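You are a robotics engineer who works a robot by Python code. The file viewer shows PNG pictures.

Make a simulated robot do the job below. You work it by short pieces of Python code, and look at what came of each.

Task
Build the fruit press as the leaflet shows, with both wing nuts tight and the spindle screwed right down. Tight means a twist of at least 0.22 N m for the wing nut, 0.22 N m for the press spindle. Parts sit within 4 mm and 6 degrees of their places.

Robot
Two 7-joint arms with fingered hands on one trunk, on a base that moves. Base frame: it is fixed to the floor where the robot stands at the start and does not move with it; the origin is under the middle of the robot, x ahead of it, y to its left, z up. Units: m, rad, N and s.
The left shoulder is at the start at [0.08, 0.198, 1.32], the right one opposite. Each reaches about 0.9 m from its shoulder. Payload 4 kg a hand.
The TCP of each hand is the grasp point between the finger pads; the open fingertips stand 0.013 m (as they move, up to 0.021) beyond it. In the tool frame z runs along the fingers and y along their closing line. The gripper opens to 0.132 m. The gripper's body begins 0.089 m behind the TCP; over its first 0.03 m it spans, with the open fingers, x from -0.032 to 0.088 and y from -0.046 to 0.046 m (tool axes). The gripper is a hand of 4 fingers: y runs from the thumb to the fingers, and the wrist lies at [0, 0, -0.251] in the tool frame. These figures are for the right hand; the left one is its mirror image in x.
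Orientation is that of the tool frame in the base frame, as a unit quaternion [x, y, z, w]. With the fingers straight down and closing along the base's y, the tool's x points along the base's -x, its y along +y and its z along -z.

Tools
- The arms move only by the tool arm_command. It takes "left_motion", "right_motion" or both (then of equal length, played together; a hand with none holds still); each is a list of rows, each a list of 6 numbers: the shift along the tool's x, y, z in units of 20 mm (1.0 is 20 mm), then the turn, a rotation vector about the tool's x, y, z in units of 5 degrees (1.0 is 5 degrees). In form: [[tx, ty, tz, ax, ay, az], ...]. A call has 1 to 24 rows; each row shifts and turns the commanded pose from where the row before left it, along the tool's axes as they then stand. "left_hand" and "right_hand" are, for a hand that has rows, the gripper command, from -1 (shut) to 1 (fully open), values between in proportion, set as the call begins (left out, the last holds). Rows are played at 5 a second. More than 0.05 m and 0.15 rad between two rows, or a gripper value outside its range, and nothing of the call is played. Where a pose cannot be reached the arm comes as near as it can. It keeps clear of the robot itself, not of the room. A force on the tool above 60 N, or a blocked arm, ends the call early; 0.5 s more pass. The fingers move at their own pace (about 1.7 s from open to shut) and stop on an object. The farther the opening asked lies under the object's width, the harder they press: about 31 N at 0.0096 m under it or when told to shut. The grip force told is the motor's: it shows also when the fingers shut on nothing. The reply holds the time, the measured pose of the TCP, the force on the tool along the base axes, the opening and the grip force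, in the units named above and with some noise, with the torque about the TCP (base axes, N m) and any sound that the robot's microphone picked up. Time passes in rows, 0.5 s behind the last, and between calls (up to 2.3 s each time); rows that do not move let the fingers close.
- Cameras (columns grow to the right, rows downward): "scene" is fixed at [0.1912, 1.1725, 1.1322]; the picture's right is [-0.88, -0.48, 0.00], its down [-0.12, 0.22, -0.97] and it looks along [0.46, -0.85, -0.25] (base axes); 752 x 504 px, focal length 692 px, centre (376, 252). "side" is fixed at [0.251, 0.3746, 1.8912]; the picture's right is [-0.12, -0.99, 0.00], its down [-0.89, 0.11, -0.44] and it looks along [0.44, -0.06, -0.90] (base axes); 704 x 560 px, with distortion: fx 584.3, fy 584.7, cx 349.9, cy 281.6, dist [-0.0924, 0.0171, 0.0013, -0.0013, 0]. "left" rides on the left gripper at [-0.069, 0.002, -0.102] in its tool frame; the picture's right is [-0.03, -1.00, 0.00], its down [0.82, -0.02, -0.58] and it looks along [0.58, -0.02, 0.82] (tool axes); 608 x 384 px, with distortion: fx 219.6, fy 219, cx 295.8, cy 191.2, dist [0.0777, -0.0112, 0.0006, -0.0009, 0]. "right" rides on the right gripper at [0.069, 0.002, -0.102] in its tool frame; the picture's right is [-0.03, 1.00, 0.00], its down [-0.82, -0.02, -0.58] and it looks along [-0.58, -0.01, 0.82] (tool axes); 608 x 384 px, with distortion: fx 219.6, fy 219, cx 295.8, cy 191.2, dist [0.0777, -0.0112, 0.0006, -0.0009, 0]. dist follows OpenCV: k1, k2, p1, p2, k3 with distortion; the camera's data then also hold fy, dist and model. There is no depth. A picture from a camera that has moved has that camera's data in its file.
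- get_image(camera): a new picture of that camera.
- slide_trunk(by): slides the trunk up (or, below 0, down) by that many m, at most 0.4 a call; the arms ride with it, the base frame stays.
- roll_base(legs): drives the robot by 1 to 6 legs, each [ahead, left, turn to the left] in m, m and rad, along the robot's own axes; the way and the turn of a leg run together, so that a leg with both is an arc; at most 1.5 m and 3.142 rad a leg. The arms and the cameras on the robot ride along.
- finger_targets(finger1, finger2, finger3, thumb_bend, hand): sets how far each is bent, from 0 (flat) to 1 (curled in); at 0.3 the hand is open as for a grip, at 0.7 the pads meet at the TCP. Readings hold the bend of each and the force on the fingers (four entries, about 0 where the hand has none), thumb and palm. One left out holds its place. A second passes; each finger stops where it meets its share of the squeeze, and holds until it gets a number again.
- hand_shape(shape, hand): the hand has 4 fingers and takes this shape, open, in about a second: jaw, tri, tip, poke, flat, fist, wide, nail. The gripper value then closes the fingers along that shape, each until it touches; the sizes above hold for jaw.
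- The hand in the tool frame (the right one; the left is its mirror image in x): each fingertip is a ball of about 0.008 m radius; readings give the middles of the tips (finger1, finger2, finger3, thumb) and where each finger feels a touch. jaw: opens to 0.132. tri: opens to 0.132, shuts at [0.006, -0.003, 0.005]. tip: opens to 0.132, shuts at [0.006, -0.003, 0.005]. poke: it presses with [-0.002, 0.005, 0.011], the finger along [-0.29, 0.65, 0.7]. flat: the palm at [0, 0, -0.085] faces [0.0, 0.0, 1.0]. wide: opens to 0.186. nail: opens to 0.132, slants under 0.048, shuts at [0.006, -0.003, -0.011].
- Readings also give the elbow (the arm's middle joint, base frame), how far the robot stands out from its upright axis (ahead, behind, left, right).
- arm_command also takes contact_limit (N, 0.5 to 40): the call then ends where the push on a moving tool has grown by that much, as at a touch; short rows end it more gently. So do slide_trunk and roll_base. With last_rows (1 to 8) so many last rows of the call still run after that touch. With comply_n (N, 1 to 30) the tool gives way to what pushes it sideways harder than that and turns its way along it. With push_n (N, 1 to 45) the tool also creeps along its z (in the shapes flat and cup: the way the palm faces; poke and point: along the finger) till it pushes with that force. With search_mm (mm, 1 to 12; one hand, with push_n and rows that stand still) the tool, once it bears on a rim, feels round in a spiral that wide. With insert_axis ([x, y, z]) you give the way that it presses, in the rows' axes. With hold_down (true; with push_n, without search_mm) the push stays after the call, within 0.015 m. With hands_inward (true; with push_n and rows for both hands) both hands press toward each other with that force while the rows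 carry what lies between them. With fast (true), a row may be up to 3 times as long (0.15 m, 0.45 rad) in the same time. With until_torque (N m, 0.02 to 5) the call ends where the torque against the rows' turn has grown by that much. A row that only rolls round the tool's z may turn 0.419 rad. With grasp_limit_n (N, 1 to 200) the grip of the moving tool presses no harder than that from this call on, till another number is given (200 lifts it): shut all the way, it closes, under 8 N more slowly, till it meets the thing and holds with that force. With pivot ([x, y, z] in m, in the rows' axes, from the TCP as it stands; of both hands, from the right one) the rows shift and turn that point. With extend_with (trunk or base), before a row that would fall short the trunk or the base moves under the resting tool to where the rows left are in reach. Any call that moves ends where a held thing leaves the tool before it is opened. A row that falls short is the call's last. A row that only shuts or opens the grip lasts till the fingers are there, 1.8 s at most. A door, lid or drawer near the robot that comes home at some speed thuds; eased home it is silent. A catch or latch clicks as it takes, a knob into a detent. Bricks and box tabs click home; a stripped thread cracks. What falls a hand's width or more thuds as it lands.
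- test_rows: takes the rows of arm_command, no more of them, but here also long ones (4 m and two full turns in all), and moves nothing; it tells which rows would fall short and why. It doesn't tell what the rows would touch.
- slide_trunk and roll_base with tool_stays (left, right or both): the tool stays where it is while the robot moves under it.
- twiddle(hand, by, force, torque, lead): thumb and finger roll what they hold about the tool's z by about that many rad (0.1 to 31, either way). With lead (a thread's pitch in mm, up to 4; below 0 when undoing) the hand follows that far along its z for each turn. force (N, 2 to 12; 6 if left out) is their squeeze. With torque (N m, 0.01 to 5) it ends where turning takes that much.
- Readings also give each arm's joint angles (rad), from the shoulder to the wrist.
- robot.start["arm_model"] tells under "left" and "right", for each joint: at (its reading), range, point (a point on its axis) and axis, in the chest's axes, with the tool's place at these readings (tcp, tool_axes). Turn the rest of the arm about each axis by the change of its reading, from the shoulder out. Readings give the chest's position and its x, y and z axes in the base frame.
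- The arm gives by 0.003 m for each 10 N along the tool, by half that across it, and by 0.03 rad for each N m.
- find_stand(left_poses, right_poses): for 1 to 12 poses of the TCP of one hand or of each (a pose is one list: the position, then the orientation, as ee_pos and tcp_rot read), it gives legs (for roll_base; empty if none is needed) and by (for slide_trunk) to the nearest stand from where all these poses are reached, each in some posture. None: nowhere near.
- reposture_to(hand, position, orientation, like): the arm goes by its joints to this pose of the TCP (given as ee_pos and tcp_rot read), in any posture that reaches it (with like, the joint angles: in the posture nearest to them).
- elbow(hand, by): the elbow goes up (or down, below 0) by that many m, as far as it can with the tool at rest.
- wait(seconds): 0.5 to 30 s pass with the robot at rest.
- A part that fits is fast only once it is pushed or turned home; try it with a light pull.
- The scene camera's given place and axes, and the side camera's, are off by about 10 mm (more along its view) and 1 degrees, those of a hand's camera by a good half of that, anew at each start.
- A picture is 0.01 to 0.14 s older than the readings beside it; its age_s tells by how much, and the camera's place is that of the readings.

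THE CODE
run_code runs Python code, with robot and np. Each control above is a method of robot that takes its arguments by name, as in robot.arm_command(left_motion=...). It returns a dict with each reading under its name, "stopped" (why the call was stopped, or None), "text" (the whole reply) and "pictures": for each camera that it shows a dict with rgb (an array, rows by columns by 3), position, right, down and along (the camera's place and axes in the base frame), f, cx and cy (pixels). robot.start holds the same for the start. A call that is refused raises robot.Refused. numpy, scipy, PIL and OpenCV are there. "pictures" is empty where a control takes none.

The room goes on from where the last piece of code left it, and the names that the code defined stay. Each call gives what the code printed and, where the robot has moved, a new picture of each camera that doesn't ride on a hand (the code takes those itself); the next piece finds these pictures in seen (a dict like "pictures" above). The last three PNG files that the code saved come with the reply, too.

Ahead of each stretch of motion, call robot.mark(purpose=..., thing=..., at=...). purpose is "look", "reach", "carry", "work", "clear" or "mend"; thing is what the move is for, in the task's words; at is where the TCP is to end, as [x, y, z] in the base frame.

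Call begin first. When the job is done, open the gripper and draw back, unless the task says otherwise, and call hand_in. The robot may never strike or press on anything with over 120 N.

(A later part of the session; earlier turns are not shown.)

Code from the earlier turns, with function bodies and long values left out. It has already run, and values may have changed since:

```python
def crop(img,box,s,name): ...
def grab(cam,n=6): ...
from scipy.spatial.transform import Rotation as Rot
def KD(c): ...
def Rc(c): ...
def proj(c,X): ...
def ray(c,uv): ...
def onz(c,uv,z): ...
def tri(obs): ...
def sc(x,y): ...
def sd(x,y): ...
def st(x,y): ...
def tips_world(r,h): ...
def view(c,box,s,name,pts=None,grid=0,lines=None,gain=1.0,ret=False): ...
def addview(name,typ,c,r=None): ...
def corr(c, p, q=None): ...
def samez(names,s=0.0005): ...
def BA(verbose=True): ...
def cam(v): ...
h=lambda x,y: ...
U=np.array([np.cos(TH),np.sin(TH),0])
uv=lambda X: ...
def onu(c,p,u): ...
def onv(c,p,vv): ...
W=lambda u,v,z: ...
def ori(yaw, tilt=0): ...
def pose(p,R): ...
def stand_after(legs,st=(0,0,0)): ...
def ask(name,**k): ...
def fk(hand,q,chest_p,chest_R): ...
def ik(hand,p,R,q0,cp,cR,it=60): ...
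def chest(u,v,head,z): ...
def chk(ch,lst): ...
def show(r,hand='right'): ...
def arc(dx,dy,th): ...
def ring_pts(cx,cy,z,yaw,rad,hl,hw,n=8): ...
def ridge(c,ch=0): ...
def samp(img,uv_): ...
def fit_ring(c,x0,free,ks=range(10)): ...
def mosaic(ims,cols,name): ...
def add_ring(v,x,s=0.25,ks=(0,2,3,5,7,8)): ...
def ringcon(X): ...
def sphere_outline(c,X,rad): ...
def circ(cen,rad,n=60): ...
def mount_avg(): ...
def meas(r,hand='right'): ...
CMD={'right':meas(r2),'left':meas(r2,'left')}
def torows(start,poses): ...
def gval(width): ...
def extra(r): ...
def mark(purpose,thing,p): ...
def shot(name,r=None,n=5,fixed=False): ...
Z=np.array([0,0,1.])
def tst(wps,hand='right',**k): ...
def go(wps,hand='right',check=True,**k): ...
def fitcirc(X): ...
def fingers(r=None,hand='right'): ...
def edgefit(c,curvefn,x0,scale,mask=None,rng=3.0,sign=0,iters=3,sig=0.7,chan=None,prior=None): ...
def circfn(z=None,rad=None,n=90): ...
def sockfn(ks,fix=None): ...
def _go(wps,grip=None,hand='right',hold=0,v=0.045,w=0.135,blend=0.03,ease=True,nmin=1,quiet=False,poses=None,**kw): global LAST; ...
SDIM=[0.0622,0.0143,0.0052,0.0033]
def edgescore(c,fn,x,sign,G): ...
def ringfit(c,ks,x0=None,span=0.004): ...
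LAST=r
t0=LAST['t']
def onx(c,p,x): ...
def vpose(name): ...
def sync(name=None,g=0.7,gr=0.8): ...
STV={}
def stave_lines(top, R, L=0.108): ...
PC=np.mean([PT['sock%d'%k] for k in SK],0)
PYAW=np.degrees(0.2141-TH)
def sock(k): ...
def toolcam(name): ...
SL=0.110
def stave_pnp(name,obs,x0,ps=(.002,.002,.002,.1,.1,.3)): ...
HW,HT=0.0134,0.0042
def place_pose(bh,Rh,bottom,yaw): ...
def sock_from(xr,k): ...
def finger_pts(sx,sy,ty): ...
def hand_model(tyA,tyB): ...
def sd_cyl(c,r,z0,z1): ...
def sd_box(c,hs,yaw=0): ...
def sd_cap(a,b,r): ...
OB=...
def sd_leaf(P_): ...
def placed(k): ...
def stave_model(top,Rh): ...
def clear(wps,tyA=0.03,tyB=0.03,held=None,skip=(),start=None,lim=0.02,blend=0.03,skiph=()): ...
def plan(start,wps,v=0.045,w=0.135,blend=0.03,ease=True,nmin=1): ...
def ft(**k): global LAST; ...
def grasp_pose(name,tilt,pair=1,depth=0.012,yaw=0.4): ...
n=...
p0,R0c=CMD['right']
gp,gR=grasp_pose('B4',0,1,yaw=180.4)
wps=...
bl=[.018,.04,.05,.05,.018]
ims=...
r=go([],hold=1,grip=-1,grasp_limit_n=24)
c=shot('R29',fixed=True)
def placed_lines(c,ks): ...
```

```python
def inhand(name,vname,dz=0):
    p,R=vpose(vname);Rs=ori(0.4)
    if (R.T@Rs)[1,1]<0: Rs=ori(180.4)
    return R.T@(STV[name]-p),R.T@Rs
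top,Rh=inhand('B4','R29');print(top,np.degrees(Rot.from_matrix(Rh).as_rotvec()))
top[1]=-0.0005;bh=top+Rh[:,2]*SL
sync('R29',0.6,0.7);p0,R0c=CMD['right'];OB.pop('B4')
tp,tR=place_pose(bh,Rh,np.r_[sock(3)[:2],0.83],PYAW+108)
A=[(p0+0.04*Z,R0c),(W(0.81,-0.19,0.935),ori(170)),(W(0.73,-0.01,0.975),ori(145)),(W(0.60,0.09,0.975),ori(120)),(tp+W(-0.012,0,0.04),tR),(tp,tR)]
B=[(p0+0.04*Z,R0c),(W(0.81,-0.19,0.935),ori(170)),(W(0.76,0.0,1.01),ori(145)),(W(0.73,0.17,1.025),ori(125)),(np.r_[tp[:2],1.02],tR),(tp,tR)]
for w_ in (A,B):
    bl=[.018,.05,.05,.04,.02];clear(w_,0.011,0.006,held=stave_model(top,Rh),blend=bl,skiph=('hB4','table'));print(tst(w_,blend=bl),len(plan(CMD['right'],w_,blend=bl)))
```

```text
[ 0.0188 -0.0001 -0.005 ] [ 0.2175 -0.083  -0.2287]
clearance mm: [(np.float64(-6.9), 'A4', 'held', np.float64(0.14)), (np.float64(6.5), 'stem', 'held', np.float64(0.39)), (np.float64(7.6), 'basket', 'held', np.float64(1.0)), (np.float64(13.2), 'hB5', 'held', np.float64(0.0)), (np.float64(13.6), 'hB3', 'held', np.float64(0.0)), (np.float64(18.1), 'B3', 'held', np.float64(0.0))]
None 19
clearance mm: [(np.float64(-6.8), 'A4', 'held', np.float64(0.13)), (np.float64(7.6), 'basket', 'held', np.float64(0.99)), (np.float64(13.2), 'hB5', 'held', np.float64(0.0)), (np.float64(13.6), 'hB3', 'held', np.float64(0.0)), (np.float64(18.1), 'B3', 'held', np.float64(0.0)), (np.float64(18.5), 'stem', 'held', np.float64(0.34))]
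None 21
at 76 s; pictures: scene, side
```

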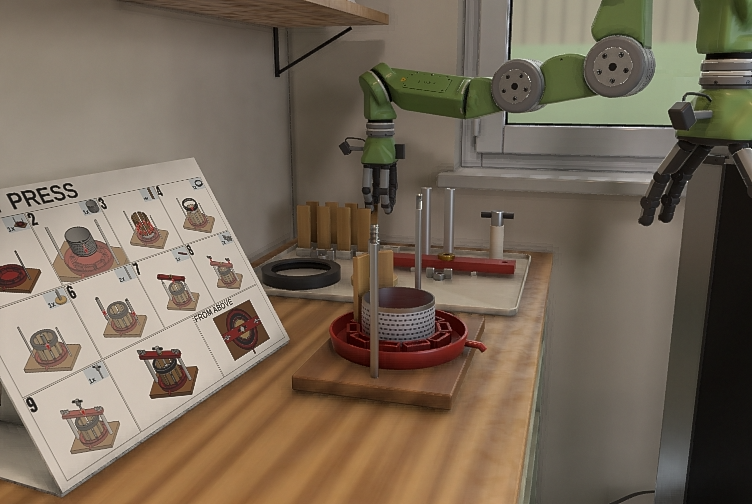

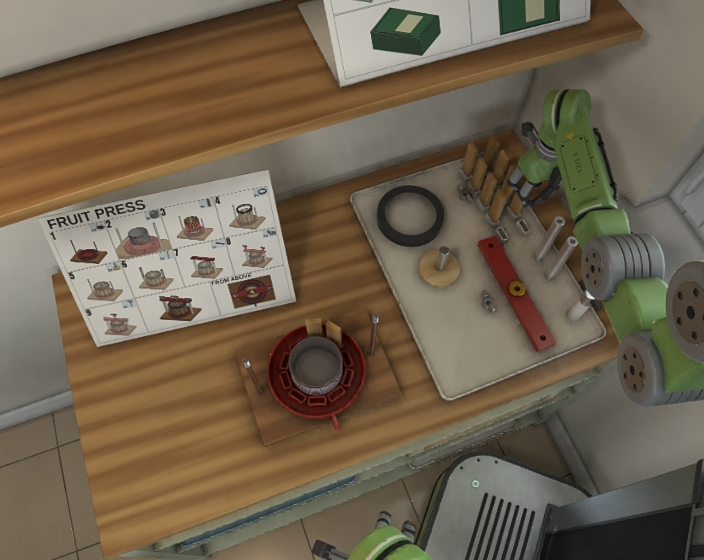

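```python
A=[(p0+0.04*Z,R0c),(W(0.805,-0.292,0.925),R0c),(W(0.775,-0.2,0.955),ori(168)),(W(0.735,-0.02,0.975),ori(145)),(W(0.595,0.09,0.975),ori(120)),(tp+W(-0.012,0,0.04),tR),(tp,tR)]
bl=[.018,.03,.05,.05,.04,.02];m=clear(A,0.011,0.006,held=stave_model(top,Rh),blend=bl,skiph=('hB4','table'))
A2=list(A);A2[3]=(A[3][0]+W(-0.03,-0.02,0.01),A[3][1]);A2[4]=(A[4][0]+W(-0.03,-0.02,0.01),A[4][1]);t2=tst(A2,blend=bl);print(t2)
assert m>5 and t2 is None
mark('carry','stave',np.r_[tp[:2],0.893])
t0=LAST['t'];n=len(plan(CMD['right'],A,blend=bl));r=go(A,blend=bl);fingers();print('time',r['t']-t0,'rows',n)
c=shot('R30',fixed=True)
def look(v,top,Rh,box=(240,40,360,210),sbox=None):
    c=cam(v);p,R=vpose(v);pp=proj(c,sockfn(range(10),fix=SDIM)([PC[0],PC[1],PC[2],0.2141])[0]);L=stave_lines(p+R@top,R@Rh,SL)
    m=proj(cam(v+'S'),p+R@(top+Rh[:,2]*0.065))[0].astype(int)
    mosaic([view(c,box,6.5,None,ret=True,lines=[proj(c,l) for l in L]+[[q,q+.2] for q in pp],gain=1.3,grid=10),view(cam(v+'S'),(m[0]-35,m[1]-65,m[0]+35,m[1]+65),8.4,None,ret=True,lines=[proj(cam(v+'S'),l) for l in L])],2,'a.png')
look('R30',top,Rh)
```

```text
clearance mm: [(np.float64(7.6), 'basket', 'held', np.float64(1.0)), (np.float64(11.7), 'A4', 'fingerA-1', np.float64(0.0)), (np.float64(13.2), 'hB5', 'held', np.float64(0.0)), (np.float64(13.6), 'hB3', 'held', np.float64(0.0)), (np.float64(18.1), 'B3', 'held', np.float64(0.0))]
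row 10, 11, 12, 13, 14 (row 10: the arm would meet the robot's body; short by 0.03 m and 0.07 rad; another posture of the arm reaches the last pose; with extend_with the robot looks for a place from which the rows are in reach)
Traceback (most recent call last):
  File "code59", line 5, in <module>
    assert m>5 and t2 is None
           ^^^^^^^^^^^^^^^^^^
AssertionError
at 76 s; pictures: scene, side
```

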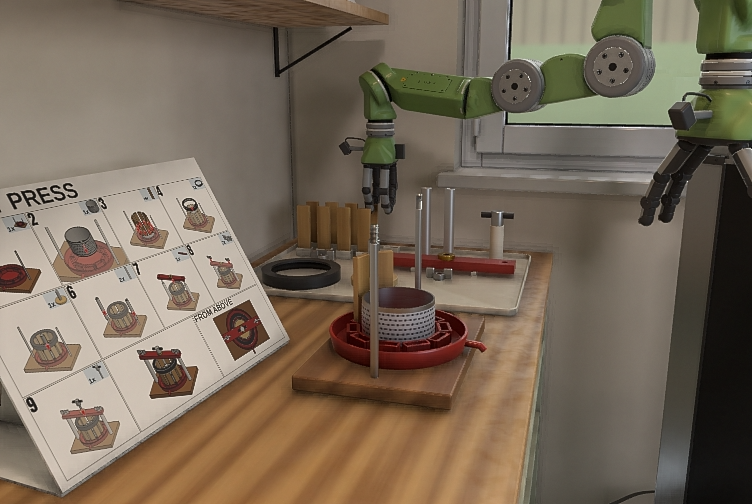

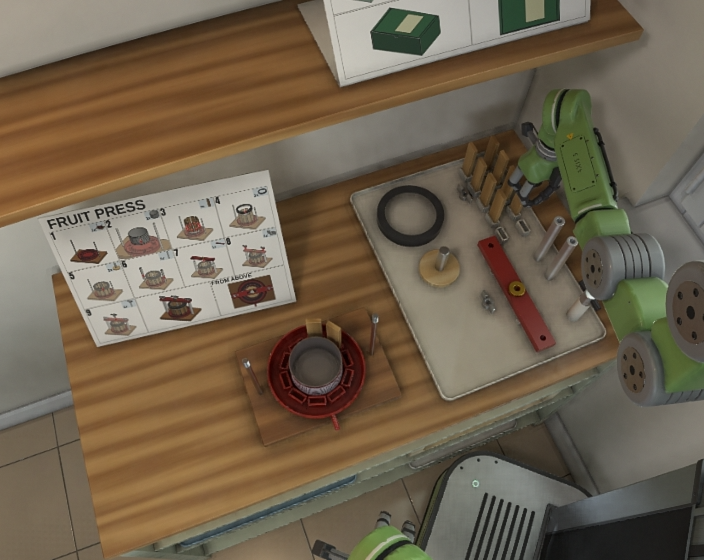

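```python
SH=W(0.402,-0.187,0)
def margin(wps,bl,d=0.025):
    out=[]
    for i,(p,R) in enumerate(wps):
        if 0<i<len(wps)-2:
            e=(SH-p)*[1,1,0];p=p+d*e/np.linalg.norm(e)
        out.append((p,R))
    return tst(out,blend=bl)
def look(v,top,Rh,box=(240,40,360,210)):
    c=cam(v);p,R=vpose(v);pp=proj(c,sockfn(range(10),fix=SDIM)([PC[0],PC[1],PC[2],0.2141])[0]);L=stave_lines(p+R@top,R@Rh,SL)
    m=proj(cam(v+'S'),p+R@(top+Rh[:,2]*0.065))[0].astype(int)
    mosaic([view(c,box,6.5,None,ret=True,lines=[proj(c,l) for l in L]+[[q,q+.2] for q in pp],gain=1.3,grid=10),view(cam(v+'S'),(m[0]-35,m[1]-65,m[0]+35,m[1]+65),8.4,None,ret=True,lines=[proj(cam(v+'S'),l) for l in L])],2,'a.png')
B=[(p0+0.04*Z,R0c),(W(0.812,-0.292,0.92),R0c),(W(0.79,-0.2,0.95),ori(168)),(W(0.77,0.0,1.0),ori(145)),(W(0.735,0.18,1.025),ori(125)),(np.r_[tp[:2],1.02],tR),(tp,tR)]
bl=[.018,.03,.05,.05,.05,.04];m=clear(B,0.011,0.006,held=stave_model(top,Rh),blend=bl,skiph=('hB4','table'));t2=margin(B,bl);print(t2)
assert m>5 and t2 is None
mark('carry','stave',np.r_[tp[:2],0.893])
t0=LAST['t'];n=len(plan(CMD['right'],B,blend=bl));r=go(B,blend=bl);fingers();print('time',r['t']-t0,'rows',n)
c=shot('R30',fixed=True)
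look('R30',top,Rh)
```

```text
clearance mm: [(np.float64(7.6), 'basket', 'held', np.float64(0.99)), (np.float64(11.7), 'A4', 'fingerA-1', np.float64(0.0)), (np.float64(13.2), 'hB5', 'held', np.float64(0.0)), (np.float64(13.6), 'hB3', 'held', np.float64(0.0)), (np.float64(18.1), 'B3', 'held', np.float64(0.0))]
None
t 81.0 stop None uvz [0.605  0.2332 0.9348] F [0.3, 0.9, -0.8] T [-0.02, 0.02, 0.02] w 0.0028 g 24.3 q [-0.295, 0.037, 0.997, 0.925, 2.096, 2.573, -0.222]
  err mm [-2.  -0.7 -0.1] deg [-0.1  -0.11  0.06] {"right joints allow a turn about the tool's z of": [3.491, -3.142]}
  bend [0.69, 0.72, 0.72, 0.69] forces [22.7, 0.0, 0.1, 0.0, 22.5, 0.0] tips [[0.0183, 0.0103, 0.005], [-0.0181, 0.0051, 0.0038], [-0.0179, -0.0047, 0.0039], [0.0195, -0.0079, 0.0038]] touch [[0.019, 0.0051, 0.0046], None, None, [0.0192, -0.0041, 0.0049]]
time 5.5 rows 21
at 81 s; pictures: scene, side, a.png
```

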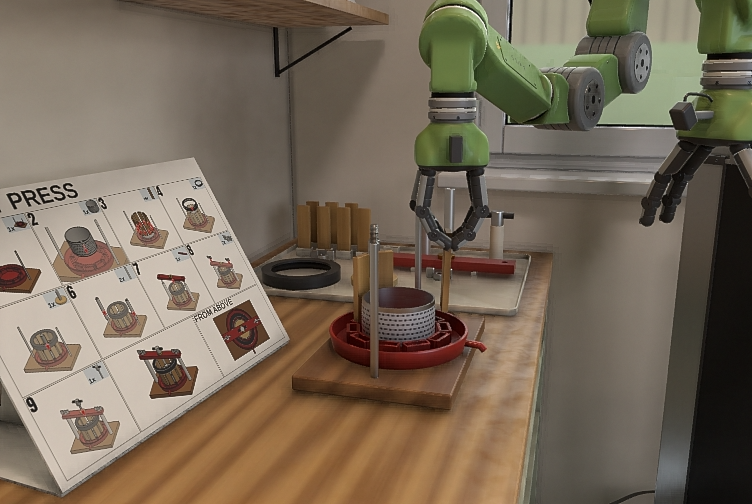

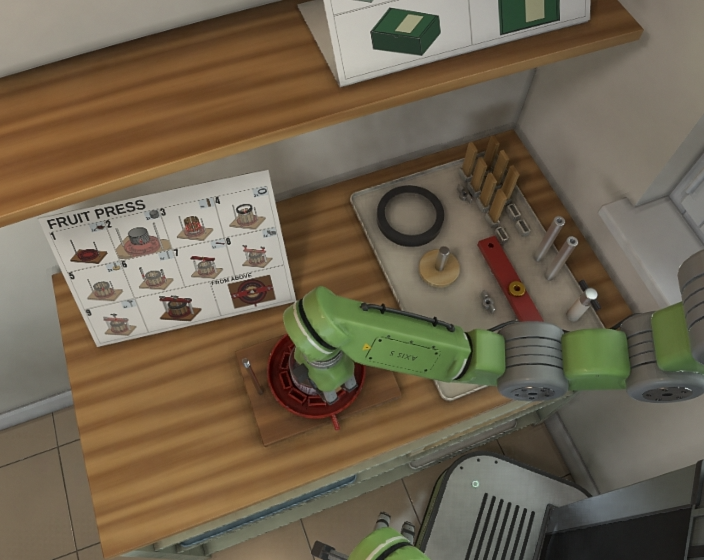

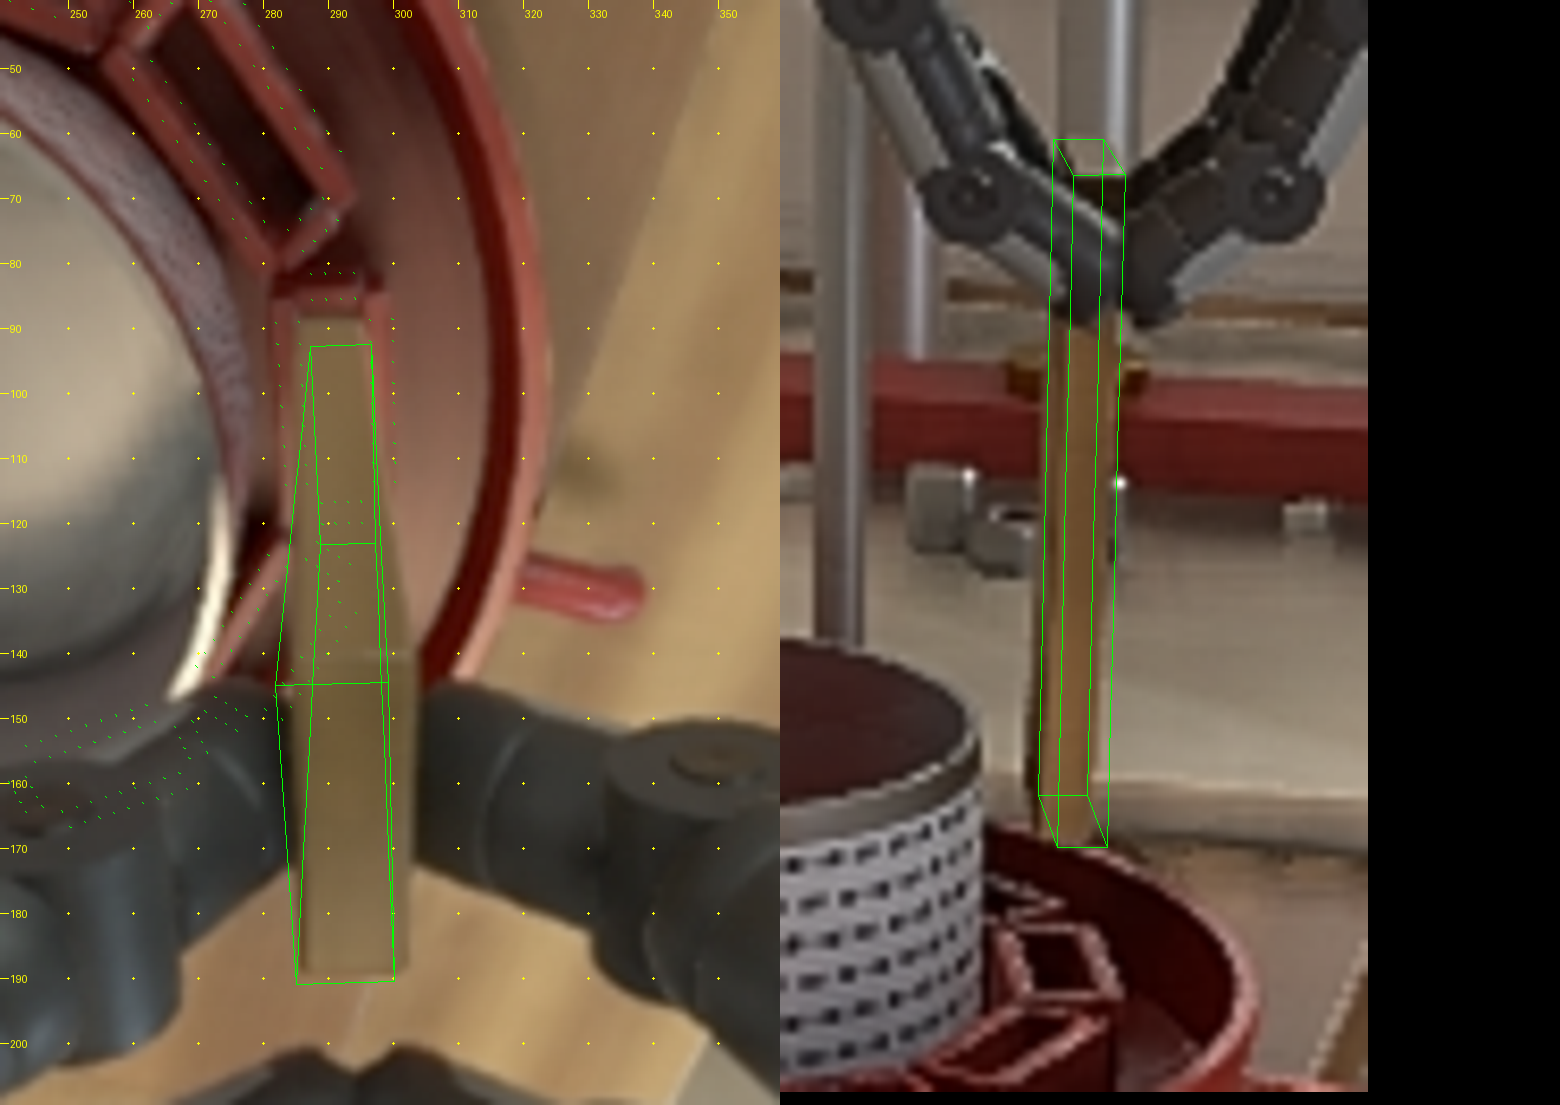

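```python
def refit(v,top,Rh,obs):
    x0=np.r_[top,Rot.from_matrix(Rh).as_rotvec()]
    x,e=stave_pnp(v,obs,x0,ps=(.002,.002,.0006,.06,.06,.05));print('in hand',x[:3],np.degrees(x[3:]),'res',np.abs(e).max().round(1))
    return x[:3],Rot.from_rotvec(x[3:]).as_matrix()
def insert(v,k,top,Rh,ks,yaw,dxy=None):
    bh=top+Rh[:,2]*SL;p,R=vpose(v)
    if dxy is None:
        xr,e,m=ringfit(cam(v),ks,x0=[PC[0],PC[1],PC[2],0.2141],span=0.003);print('ring',uv(xr[:3]),round(xr[3],4),round(m,2),len(e))
        s_=sock_from(xr,k)
        assert np.linalg.norm((s_-sock(k))[:2])<0.0035
    else: s_=sock(k)+W(*dxy,0)
    CMD['right']=(p,R);b=p+R@bh;print('offset',uv(s_-b)*1000)
    t1,R1=place_pose(bh,Rh,np.r_[s_[:2],0.815],yaw);t2,_=place_pose(bh,Rh,np.r_[s_[:2],0.783],yaw)
    r=go([(t1,R1),(t2,R1)],v=0.005,ease=False,blend=0.002,contact_limit=4);fingers()
    p,R=meas(r);z=(p+R@bh)[2];print('foot z',round(z,4));return z
obs=[((HW,-HT,0),(285,141.5)),((HW,HT,0),(303.5,141)),((-HW,-HT,0),(286.7,189.3)),((-HW,HT,0),(302.3,189)),((HW,-HT,SL),(285.3,88.4)),((HW,HT,SL),(295,88.2))]
top,Rh=refit('R30',top,Rh,obs)
z=insert('R30',3,top,Rh,(4,5),PYAW+108)
c=shot('R31',fixed=True);look('R31',top,Rh)
```

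```text
in hand [ 0.0201  0.0009 -0.005 ] [1.8452 0.8249 1.2697] res 0.7
ring [0.6724 0.237  0.8051] 0.2183 0.29 84
offset [ -1.1528   4.8267 -25.3641]
t 83.6 stop stopped in row 10 (right hand): the force on the tool changed by as much as was asked; the commanded pose now lies on the row's line, as far along as the tool got uvz [0.6074 0.2366 0.8927] F [0.0, -0.9, 1.9] T [-0.03, -0.03, -0.01] w 0.0025 g 23.6 q [-0.276, 0.084, 0.829, 0.97, 2.244, 2.426, -0.141]
  err mm [ 0.  -0.9 -0. ] deg [ 0.02 -0.21  0.05] {"right joints allow a turn about the tool's z of": [3.316, -3.142]}
  bend [0.69, 0.72, 0.72, 0.69] forces [23.2, 0.0, 0.1, 0.0, 23.0, 0.0] tips [[0.0183, 0.0103, 0.005], [-0.0181, 0.0051, 0.0038], [-0.0179, -0.0047, 0.0039], [0.0179, -0.008, 0.0044]] touch [[0.0172, 0.0053, 0.0053], None, None, [0.0175, -0.0041, 0.0053]]
foot z 0.7875
at 84 s; pictures: scene, side, a.png
```

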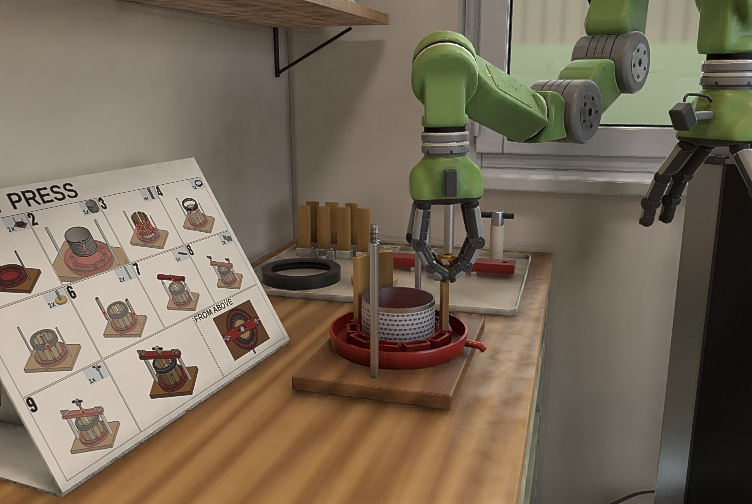

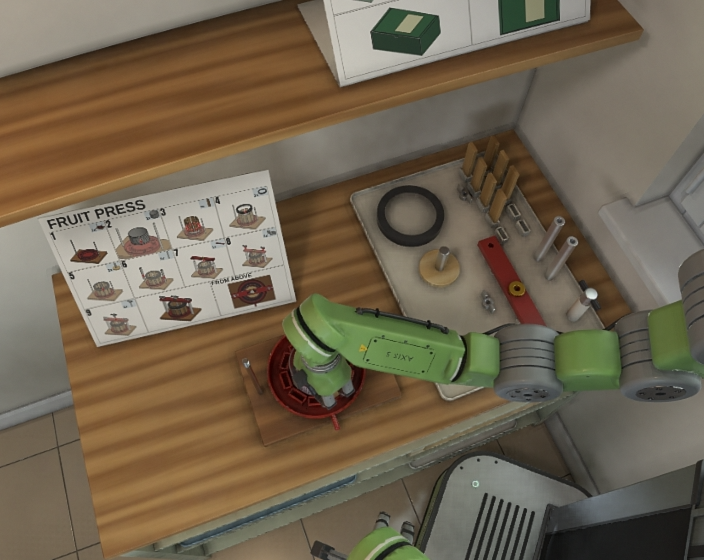

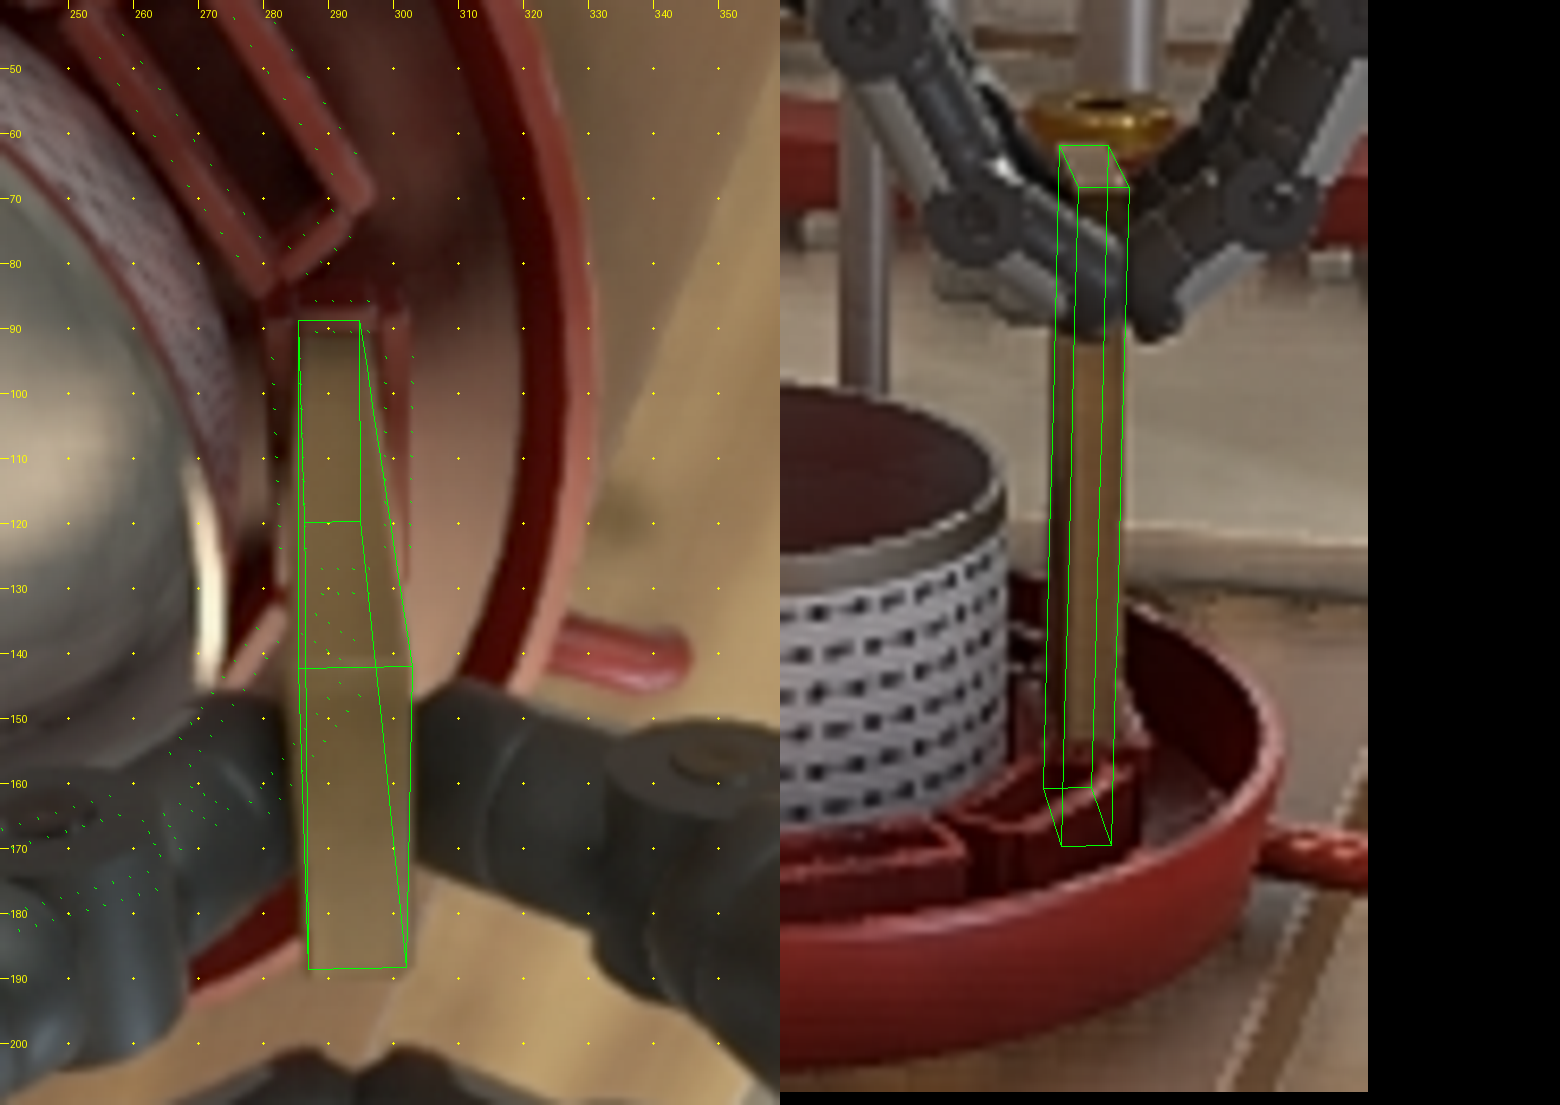

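```python
placed(3)
def nominal(name,tilt,pair,depth):
    gp,gR=grasp_pose(name,tilt,pair,depth);return gp,gR,gR.T@(STV[name]-gp),gR.T@ori(0.4)
gp,gR,top,Rh=nominal('A4',30,-1,0.012);bh=top+Rh[:,2]*SL
for k in (5,0):
    tp,tR=place_pose(bh,Rh,np.r_[sock(k)[:2],0.788],PYAW)
    for ty in (0.01,0.02):
        print(k,ty,end=' ');clear([(tp,tR)],ty,ty,start=(tp+0.12*Z,tR))
p0,R0c=CMD['right']
wps=[(p0+0.045*Z,R0c),(W(0.63,0.22,1.0),ori(95)),(W(0.74,0.12,1.005),ori(60,8)),(W(0.80,-0.1,0.95),ori(20,22)),(gp+W(-0.004,0,0.05),gR),(gp,gR)]
bl=[.018,.04,.05,.05,.025]
clear(wps,0.02,0.02,blend=bl);print(tst(wps,blend=bl),margin(wps,bl),len(plan(CMD['right'],wps,blend=bl)))
```

```text
5 0.01 clearance mm: [(np.float64(-6.2), 's3', 'fingerA+1', np.float64(1.0)), (np.float64(8.0), 'rodR', 'fingerB-1', np.float64(0.53)), (np.float64(14.7), 'basket', 'fingerA+1', np.float64(1.0)), (np.float64(14.8), 's6', 'fingerB+1', np.float64(0.9))]
5 0.02 clearance mm: [(np.float64(-4.8), 's3', 'fingerA+1', np.float64(1.0)), (np.float64(4.8), 'rodR', 'fingerB-1', np.float64(0.47)), (np.float64(12.2), 'basket', 'fingerA+1', np.float64(1.0)), (np.float64(17.9), 's6', 'fingerB+1', np.float64(0.9))]
0 0.01 clearance mm: [(np.float64(7.4), 'rodL', 'fingerB+1', np.float64(0.53)), (np.float64(14.7), 'basket', 'fingerA-1', np.float64(1.0)), (np.float64(14.7), 's3', 'fingerA-1', np.float64(1.0))]
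0 0.02 clearance mm: [(np.float64(4.2), 'rodL', 'fingerB+1', np.float64(0.47)), (np.float64(11.8), 's3', 'fingerA-1', np.float64(1.0)), (np.float64(12.2), 'basket', 'fingerA-1', np.float64(1.0))]
clearance mm: [(np.float64(6.6), 's3', 'fingerA+1', np.float64(0.0)), (np.float64(6.8), 'A4', 'fingerB-1', np.float64(0.99))]
None None 21
at 84 s; pictures: scene, side
```

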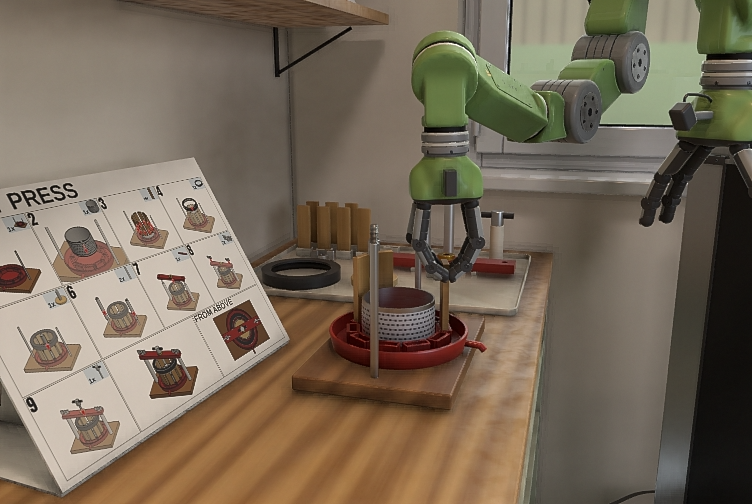

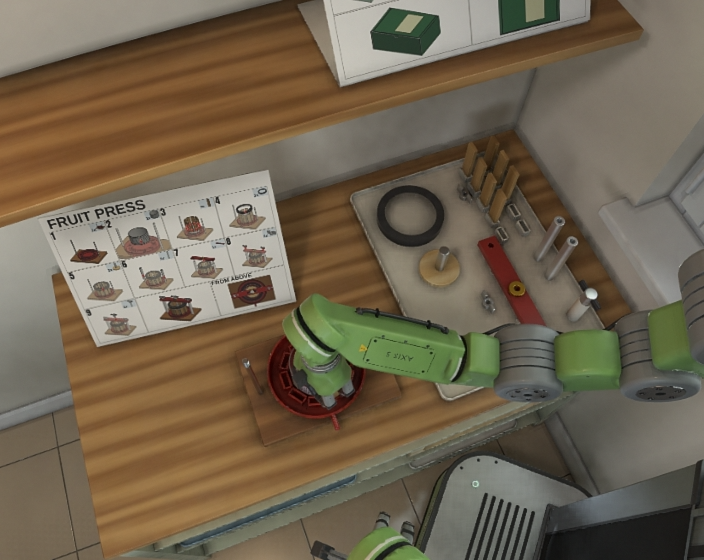

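```python
import io,contextlib
def nominal(name,tilt,pair,depth,dx=0):
    gp,gR=grasp_pose(name,tilt,pair,depth);gp=gp+dx*U;return gp,gR,gR.T@(STV[name]-gp),gR.T@ori(0.4)
def qclear(*a,**k):
    with contextlib.redirect_stdout(io.StringIO()): return clear(*a,**k)
res=[]
for tilt in (15,18,21,24,27):
    for depth in (0.007,0.009):
        for dx in (-0.004,0,0.004,0.008):
            gp,gR,top,Rh=nominal('A4',tilt,-1,depth,dx);bh=top+Rh[:,2]*SL
            tp,tR=place_pose(bh,Rh,np.r_[sock(5)[:2],0.788],PYAW)
            a=qclear([(tp,tR)],0.006,0.010,start=(tp+0.08*Z,tR));b=qclear([(tp,tR)],0.017,0.017,start=(tp+0.08*Z,tR))
            res.append((round(min(a,b),1),a,b,tilt,depth,dx))
for x in sorted(res)[::-1][:12]: print([float(v) for v in x])
```

```text
[0.2, 1.6, 0.2, 24.0, 0.007, 0.004]
[0.2, 0.6, 0.2, 24.0, 0.009, 0.004]
[0.1, 0.3, 0.1, 18.0, 0.007, 0.0]
[-0.1, -0.1, 1.2, 27.0, 0.007, 0.004]
[-0.3, -0.3, 0.1, 18.0, 0.009, 0.0]
[-0.8, -0.8, 0.4, 27.0, 0.009, 0.004]
[-0.8, -0.8, 0.1, 21.0, 0.007, 0.0]
[-0.9, -0.9, -0.3, 21.0, 0.009, 0.0]
[-1.3, -1.3, -0.8, 24.0, 0.007, 0.0]
[-1.4, 0.2, -1.4, 27.0, 0.009, 0.008]
[-1.4, 0.2, -1.4, 27.0, 0.007, 0.008]
[-1.4, -0.2, -1.4, 21.0, 0.009, 0.004]
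at 84 s; pictures: none, as the robot has not moved
```

```python
res=[]
for tilt in (22,25,28,31,34):
    for dx in (0,0.002,0.004,0.006):
        depth=0.008
        gp,gR,top,Rh=nominal('A4',tilt,-1,depth,dx);bh=top+Rh[:,2]*SL
        tp,tR=place_pose(bh,Rh,np.r_[sock(5)[:2],0.793],PYAW)
        a=qclear([(tp,tR)],0.006,0.010,start=(tp+0.08*Z,tR));b=qclear([(tp,tR)],0.017,0.017,start=(tp+0.08*Z,tR))
        res.append((round(min(a,b),1),a,b,tilt,depth,dx))
for x in sorted(res)[::-1][:8]: print([float(v) for v in x])
```

```text
[1.4, 1.4, 2.2, 28.0, 0.008, 0.004]
[1.3, 1.3, 1.9, 31.0, 0.008, 0.006]
[0.9, 0.9, 1.7, 25.0, 0.008, 0.002]
[0.8, 1.9, 0.8, 22.0, 0.008, 0.002]
[0.7, 2.3, 0.7, 25.0, 0.008, 0.004]
[0.6, 2.4, 0.6, 28.0, 0.008, 0.006]
[0.2, 0.2, 1.2, 34.0, 0.008, 0.006]
[0.1, 0.1, 1.3, 22.0, 0.008, 0.0]
at 84 s; pictures: none, as the robot has not moved
```

```python
res=[]
for pair in (1,-1):
  for tilt in range(0,75,5):
    for dx in (-0.008,-0.004,0,0.004,0.008):
        depth=0.008
        gp,gR,top,Rh=nominal('A4',tilt,pair,depth,dx);bh=top+Rh[:,2]*SL
        tp,tR=place_pose(bh,Rh,np.r_[sock(5)[:2],0.790],PYAW)
        a=qclear([(tp,tR)],*((0.010,0.006) if pair==1 else (0.006,0.010)),start=(tp+0.05*Z,tR));b=qclear([(tp,tR)],0.016,0.016,start=(tp+0.05*Z,tR))
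        res.append((round(min(a,b),1),a,b,pair,tilt,depth,dx))
for x in sorted(res)[::-1][:14]: print([float(v) for v in x])
```

```text
[5.9, 6.6, 5.9, 1.0, 60.0, 0.008, -0.008]
[4.5, 4.5, 4.8, 1.0, 65.0, 0.008, -0.004]
[4.1, 7.0, 4.1, 1.0, 55.0, 0.008, -0.008]
[4.0, 7.0, 4.0, 1.0, 60.0, 0.008, -0.004]
[3.9, 6.6, 3.9, 1.0, 65.0, 0.008, 0.0]
[3.0, 3.0, 3.3, 1.0, 65.0, 0.008, -0.008]
[2.9, 2.9, 3.1, 1.0, 70.0, 0.008, 0.004]
[2.6, 2.6, 2.8, 1.0, 70.0, 0.008, 0.0]
[1.9, 4.9, 1.9, 1.0, 65.0, 0.008, 0.004]
[1.9, 4.9, 1.9, 1.0, 60.0, 0.008, 0.0]
[1.8, 4.9, 1.8, 1.0, 55.0, 0.008, -0.004]
[1.8, 4.1, 1.8, 1.0, 70.0, 0.008, 0.008]
[1.7, 4.7, 1.7, 1.0, 50.0, 0.008, -0.008]
[1.0, 1.5, 1.0, -1.0, 25.0, 0.008, 0.004]
at 84 s; pictures: none, as the robot has not moved
```

```python
res=[]
for tyi in (0.03,0.04,0.05,0.06):
  for tilt in (18,22,26,30):
    for dx in (-0.004,0,0.004):
        depth=0.009
        gp,gR,top,Rh=nominal('A4',tilt,-1,depth,dx);bh=top+Rh[:,2]*SL
        tp,tR=place_pose(bh,Rh,np.r_[sock(5)[:2],0.788],PYAW)
        a=qclear([(tp,tR)],tyi,0.010,start=(tp+0.05*Z,tR));b=qclear([(tp,tR)],tyi,0.017,start=(tp+0.05*Z,tR))
        res.append((round(min(a,b),1),a,b,tyi,tilt,depth,dx))
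for x in sorted(res)[::-1][:8]: print([float(v) for v in x])
OBs=dict(OB)
for k in range(10): placed(k)
for k,yaw in ((1,36),(2,72),(4,-36),(4,144),(8,108),(9,144),(9,-36)):
  for tilt in (0,15):
    gp,gR=grasp_pose('A3',-tilt,1,0.011,yaw=180.4);top=gR.T@(STV['A3']-gp);Rh=gR.T@ori(180.4);bh=top+Rh[:,2]*SL
    tp,tR=place_pose(bh,Rh,np.r_[sock(k)[:2],0.788],PYAW+yaw)
    print(k,yaw,tilt,[float(qclear([(tp,tR)],0.017,ty,start=(tp+0.05*Z,tR),skip=('s%d'%k,))) for ty in (0.03,0.036,0.042,0.05)])
OB=OBs
```

```text
[3.6, 4.6, 3.6, 0.06, 18.0, 0.009, -0.004]
[3.4, 3.4, 3.4, 0.06, 26.0, 0.009, 0.0]
[3.1, 3.1, 3.1, 0.05, 18.0, 0.009, -0.004]
[2.9, 3.6, 2.9, 0.06, 30.0, 0.009, 0.004]
[2.7, 2.7, 2.7, 0.05, 30.0, 0.009, 0.004]
[2.4, 3.8, 2.4, 0.06, 22.0, 0.009, 0.0]
[2.4, 3.8, 2.4, 0.05, 22.0, 0.009, 0.0]
[2.4, 2.6, 2.4, 0.04, 22.0, 0.009, 0.0]
1 36 0 [2.8, 7.6, 9.5, 11.8]
1 36 15 [-9.3, -9.3, -9.3, -9.3]
2 72 0 [2.8, 7.6, 9.5, 11.8]
2 72 15 [3.6, 4.8, 5.9, 7.3]
4 -36 0 [2.8, 7.6, 9.5, 11.8]
4 -36 15 [-9.5, -9.5, -9.5, -9.5]
4 144 0 [2.8, 7.6, 9.5, 11.8]
4 144 15 [3.6, 4.8, 5.9, 7.3]
8 108 0 [2.8, 7.6, 9.5, 11.8]
8 108 15 [3.6, 4.8, 5.9, 7.3]
9 144 0 [2.8, 7.6, 9.5, 11.8]
9 144 15 [-9.5, -9.5, -9.5, -9.5]
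9 -36 0 [2.8, 7.6, 9.5, 11.8]
9 -36 15 [3.6, 4.8, 5.9, 7.3]
at 84 s; pictures: none, as the robot has not moved
```

```python
sync('R31',0.5,0.7);p0,R0c=CMD['right']
gp,gR,top,Rh=nominal('A4',24,-1,0.009,0)
wps=[(p0+0.045*Z,R0c),(W(0.63,0.22,1.0),ori(95)),(W(0.74,0.12,1.005),ori(60,6)),(W(0.80,-0.1,0.95),ori(20,18)),(gp+W(-0.004,0,0.05),gR),(gp,gR)]
bl=[.018,.04,.05,.05,.025]
m=clear(wps,0.023,0.023,blend=bl);assert m>5 and margin(wps,bl) is None
mark('clear','stave',p0+0.045*Z)
r=go([],hold=1,grip=gval(0.030),quiet=True);fingers()
assert r['right_width']>0.02
mark('reach','stave',gp)
r=go(wps,blend=bl)
c=shot('R32')
view(c,(200,0,400,260),4.5,'a.png',grid=20,lines=[proj(c,l) for l in stave_lines(STV['A4'],ori(0.4))],gain=1.3)
print(inhand('A4','R32')[0],top)
```

```text
clearance mm: [(np.float64(9.5), 's3', 'fingerA+1', np.float64(0.0)), (np.float64(9.8), 'A4', 'fingerB-1', np.float64(0.99))]
  bend [0.61, 0.61, 0.61, 0.61] forces [0.1, 0.0, 0.0, 0.1, 0.0, 0.0] tips [[0.0182, 0.0234, 0.0049], [-0.0181, 0.0223, 0.0054], [-0.0185, -0.0213, 0.0051], [0.0181, -0.0224, 0.0055]] touch None
t 90.4 stop None uvz [ 0.8551 -0.2557  0.8607] F [0.3, 0.3, -0.4] T [0.01, -0.01, -0.02] w 0.0297 g 0.1 q [1.025, -0.059, 0.298, 1.745, 2.606, 1.927, 0.752]
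  err mm [ 2.1 -1.1 -1.6] deg [0.08 0.4  0.28] {"right joints allow a turn about the tool's z of": [2.269, -3.84]}
[-0.0193  0.001  -0.0056] [-0.0217  0.     -0.0042]
at 90 s; pictures: scene, side, a.png
```

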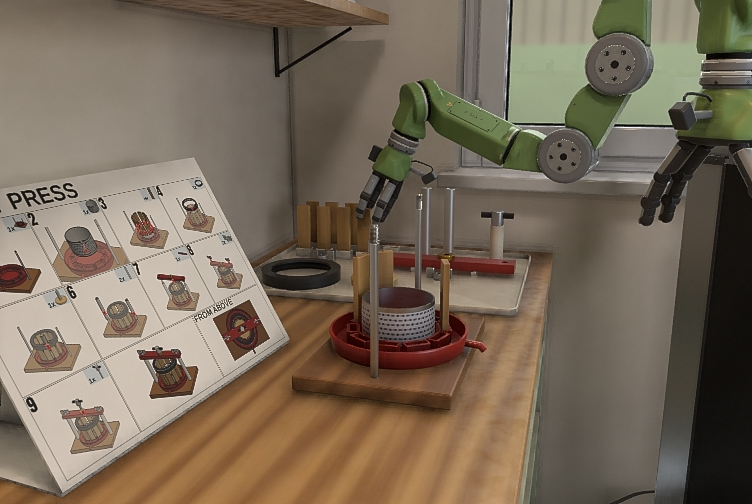

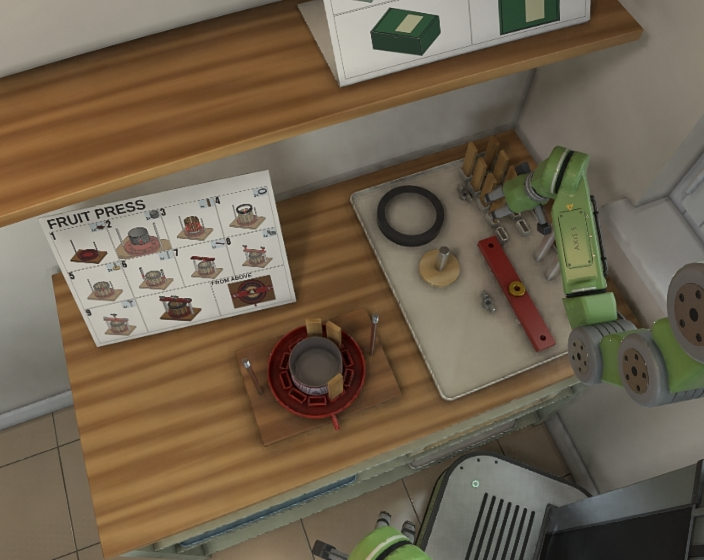

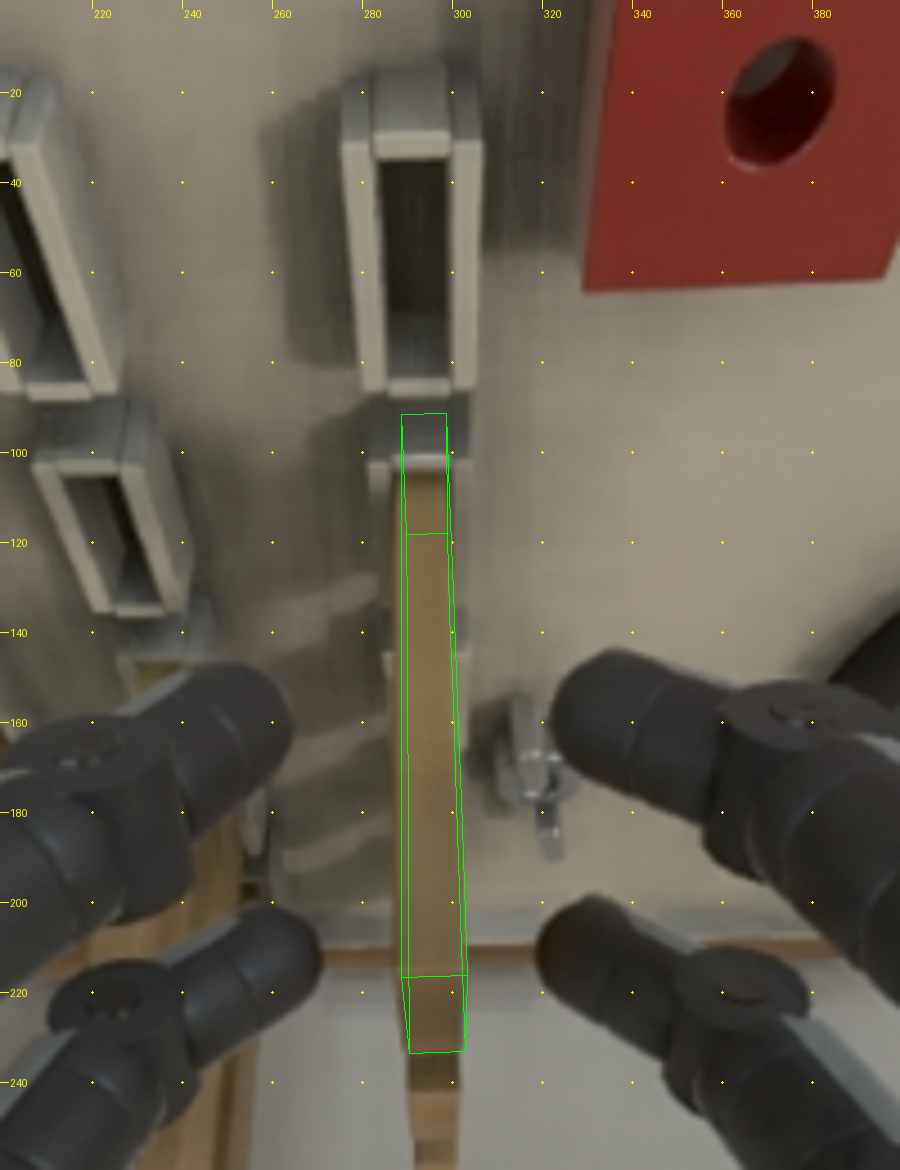

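```python
sync('R32',0.9,0.8)
r=go([(gp,gR)],ease=False,hold=5,grip=-1);fingers()
r=ft(finger1=0.39,thumb_bend=0.39)
c=shot('R33')
view(c,(200,0,400,260),4.5,'a.png',grid=20,lines=[proj(c,l) for l in stave_lines(STV['A4'],ori(0.4))],gain=1.3)
print(inhand('A4','R33')[0],top)
```

```text
t 92.1 stop None uvz [ 0.8523 -0.2544  0.8618] F [0.0, -0.8, -0.2] T [-0.04, 0.0, 0.0] w 0.0 g 9.2 q [1.019, -0.077, 0.298, 1.765, 2.604, 1.913, 0.77]
  err mm [-0.8  0.2 -0.5] deg [-0.16 -0.16  0.01] {'right_mean force': [-0.1, 0.19, -0.09], "right joints allow a turn about the tool's z of": [2.094, -3.84]}
  bend [0.69, 0.67, 0.68, 0.7] forces [0.0, 0.4, 0.4, 0.0, 0.1, 0.0] tips [[0.0177, 0.0079, 0.0062], [-0.0184, 0.0121, 0.0055], [-0.0178, -0.0111, 0.0051], [0.0185, -0.0051, 0.0061]] touch [None, [-0.0179, 0.0051, 0.0043], [-0.0176, -0.0045, 0.005], None]
t 93.3 stop None uvz [ 0.8523 -0.2544  0.8619] F [-0.2, 0.0, -0.5] T [0.0, -0.02, -0.03] w 0.0892 g 8.2 q [1.019, -0.077, 0.298, 1.765, 2.604, 1.913, 0.77]
  bend [0.47, 0.69, 0.7, 0.42] forces [0.0, 8.3, 8.5, 0.1, 0.0, 0.0] tips [[0.018, 0.0446, 0.0092], [-0.0183, 0.0113, 0.0044], [-0.0176, -0.0085, 0.0049], [0.0181, -0.0599, 0.005]] touch [None, [-0.0187, 0.0058, 0.0045], [-0.0182, -0.0036, 0.0052], None]
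[-0.0221  0.0002 -0.0039] [-0.0217  0.     -0.0042]
at 93 s; pictures: scene, side, a.png
```

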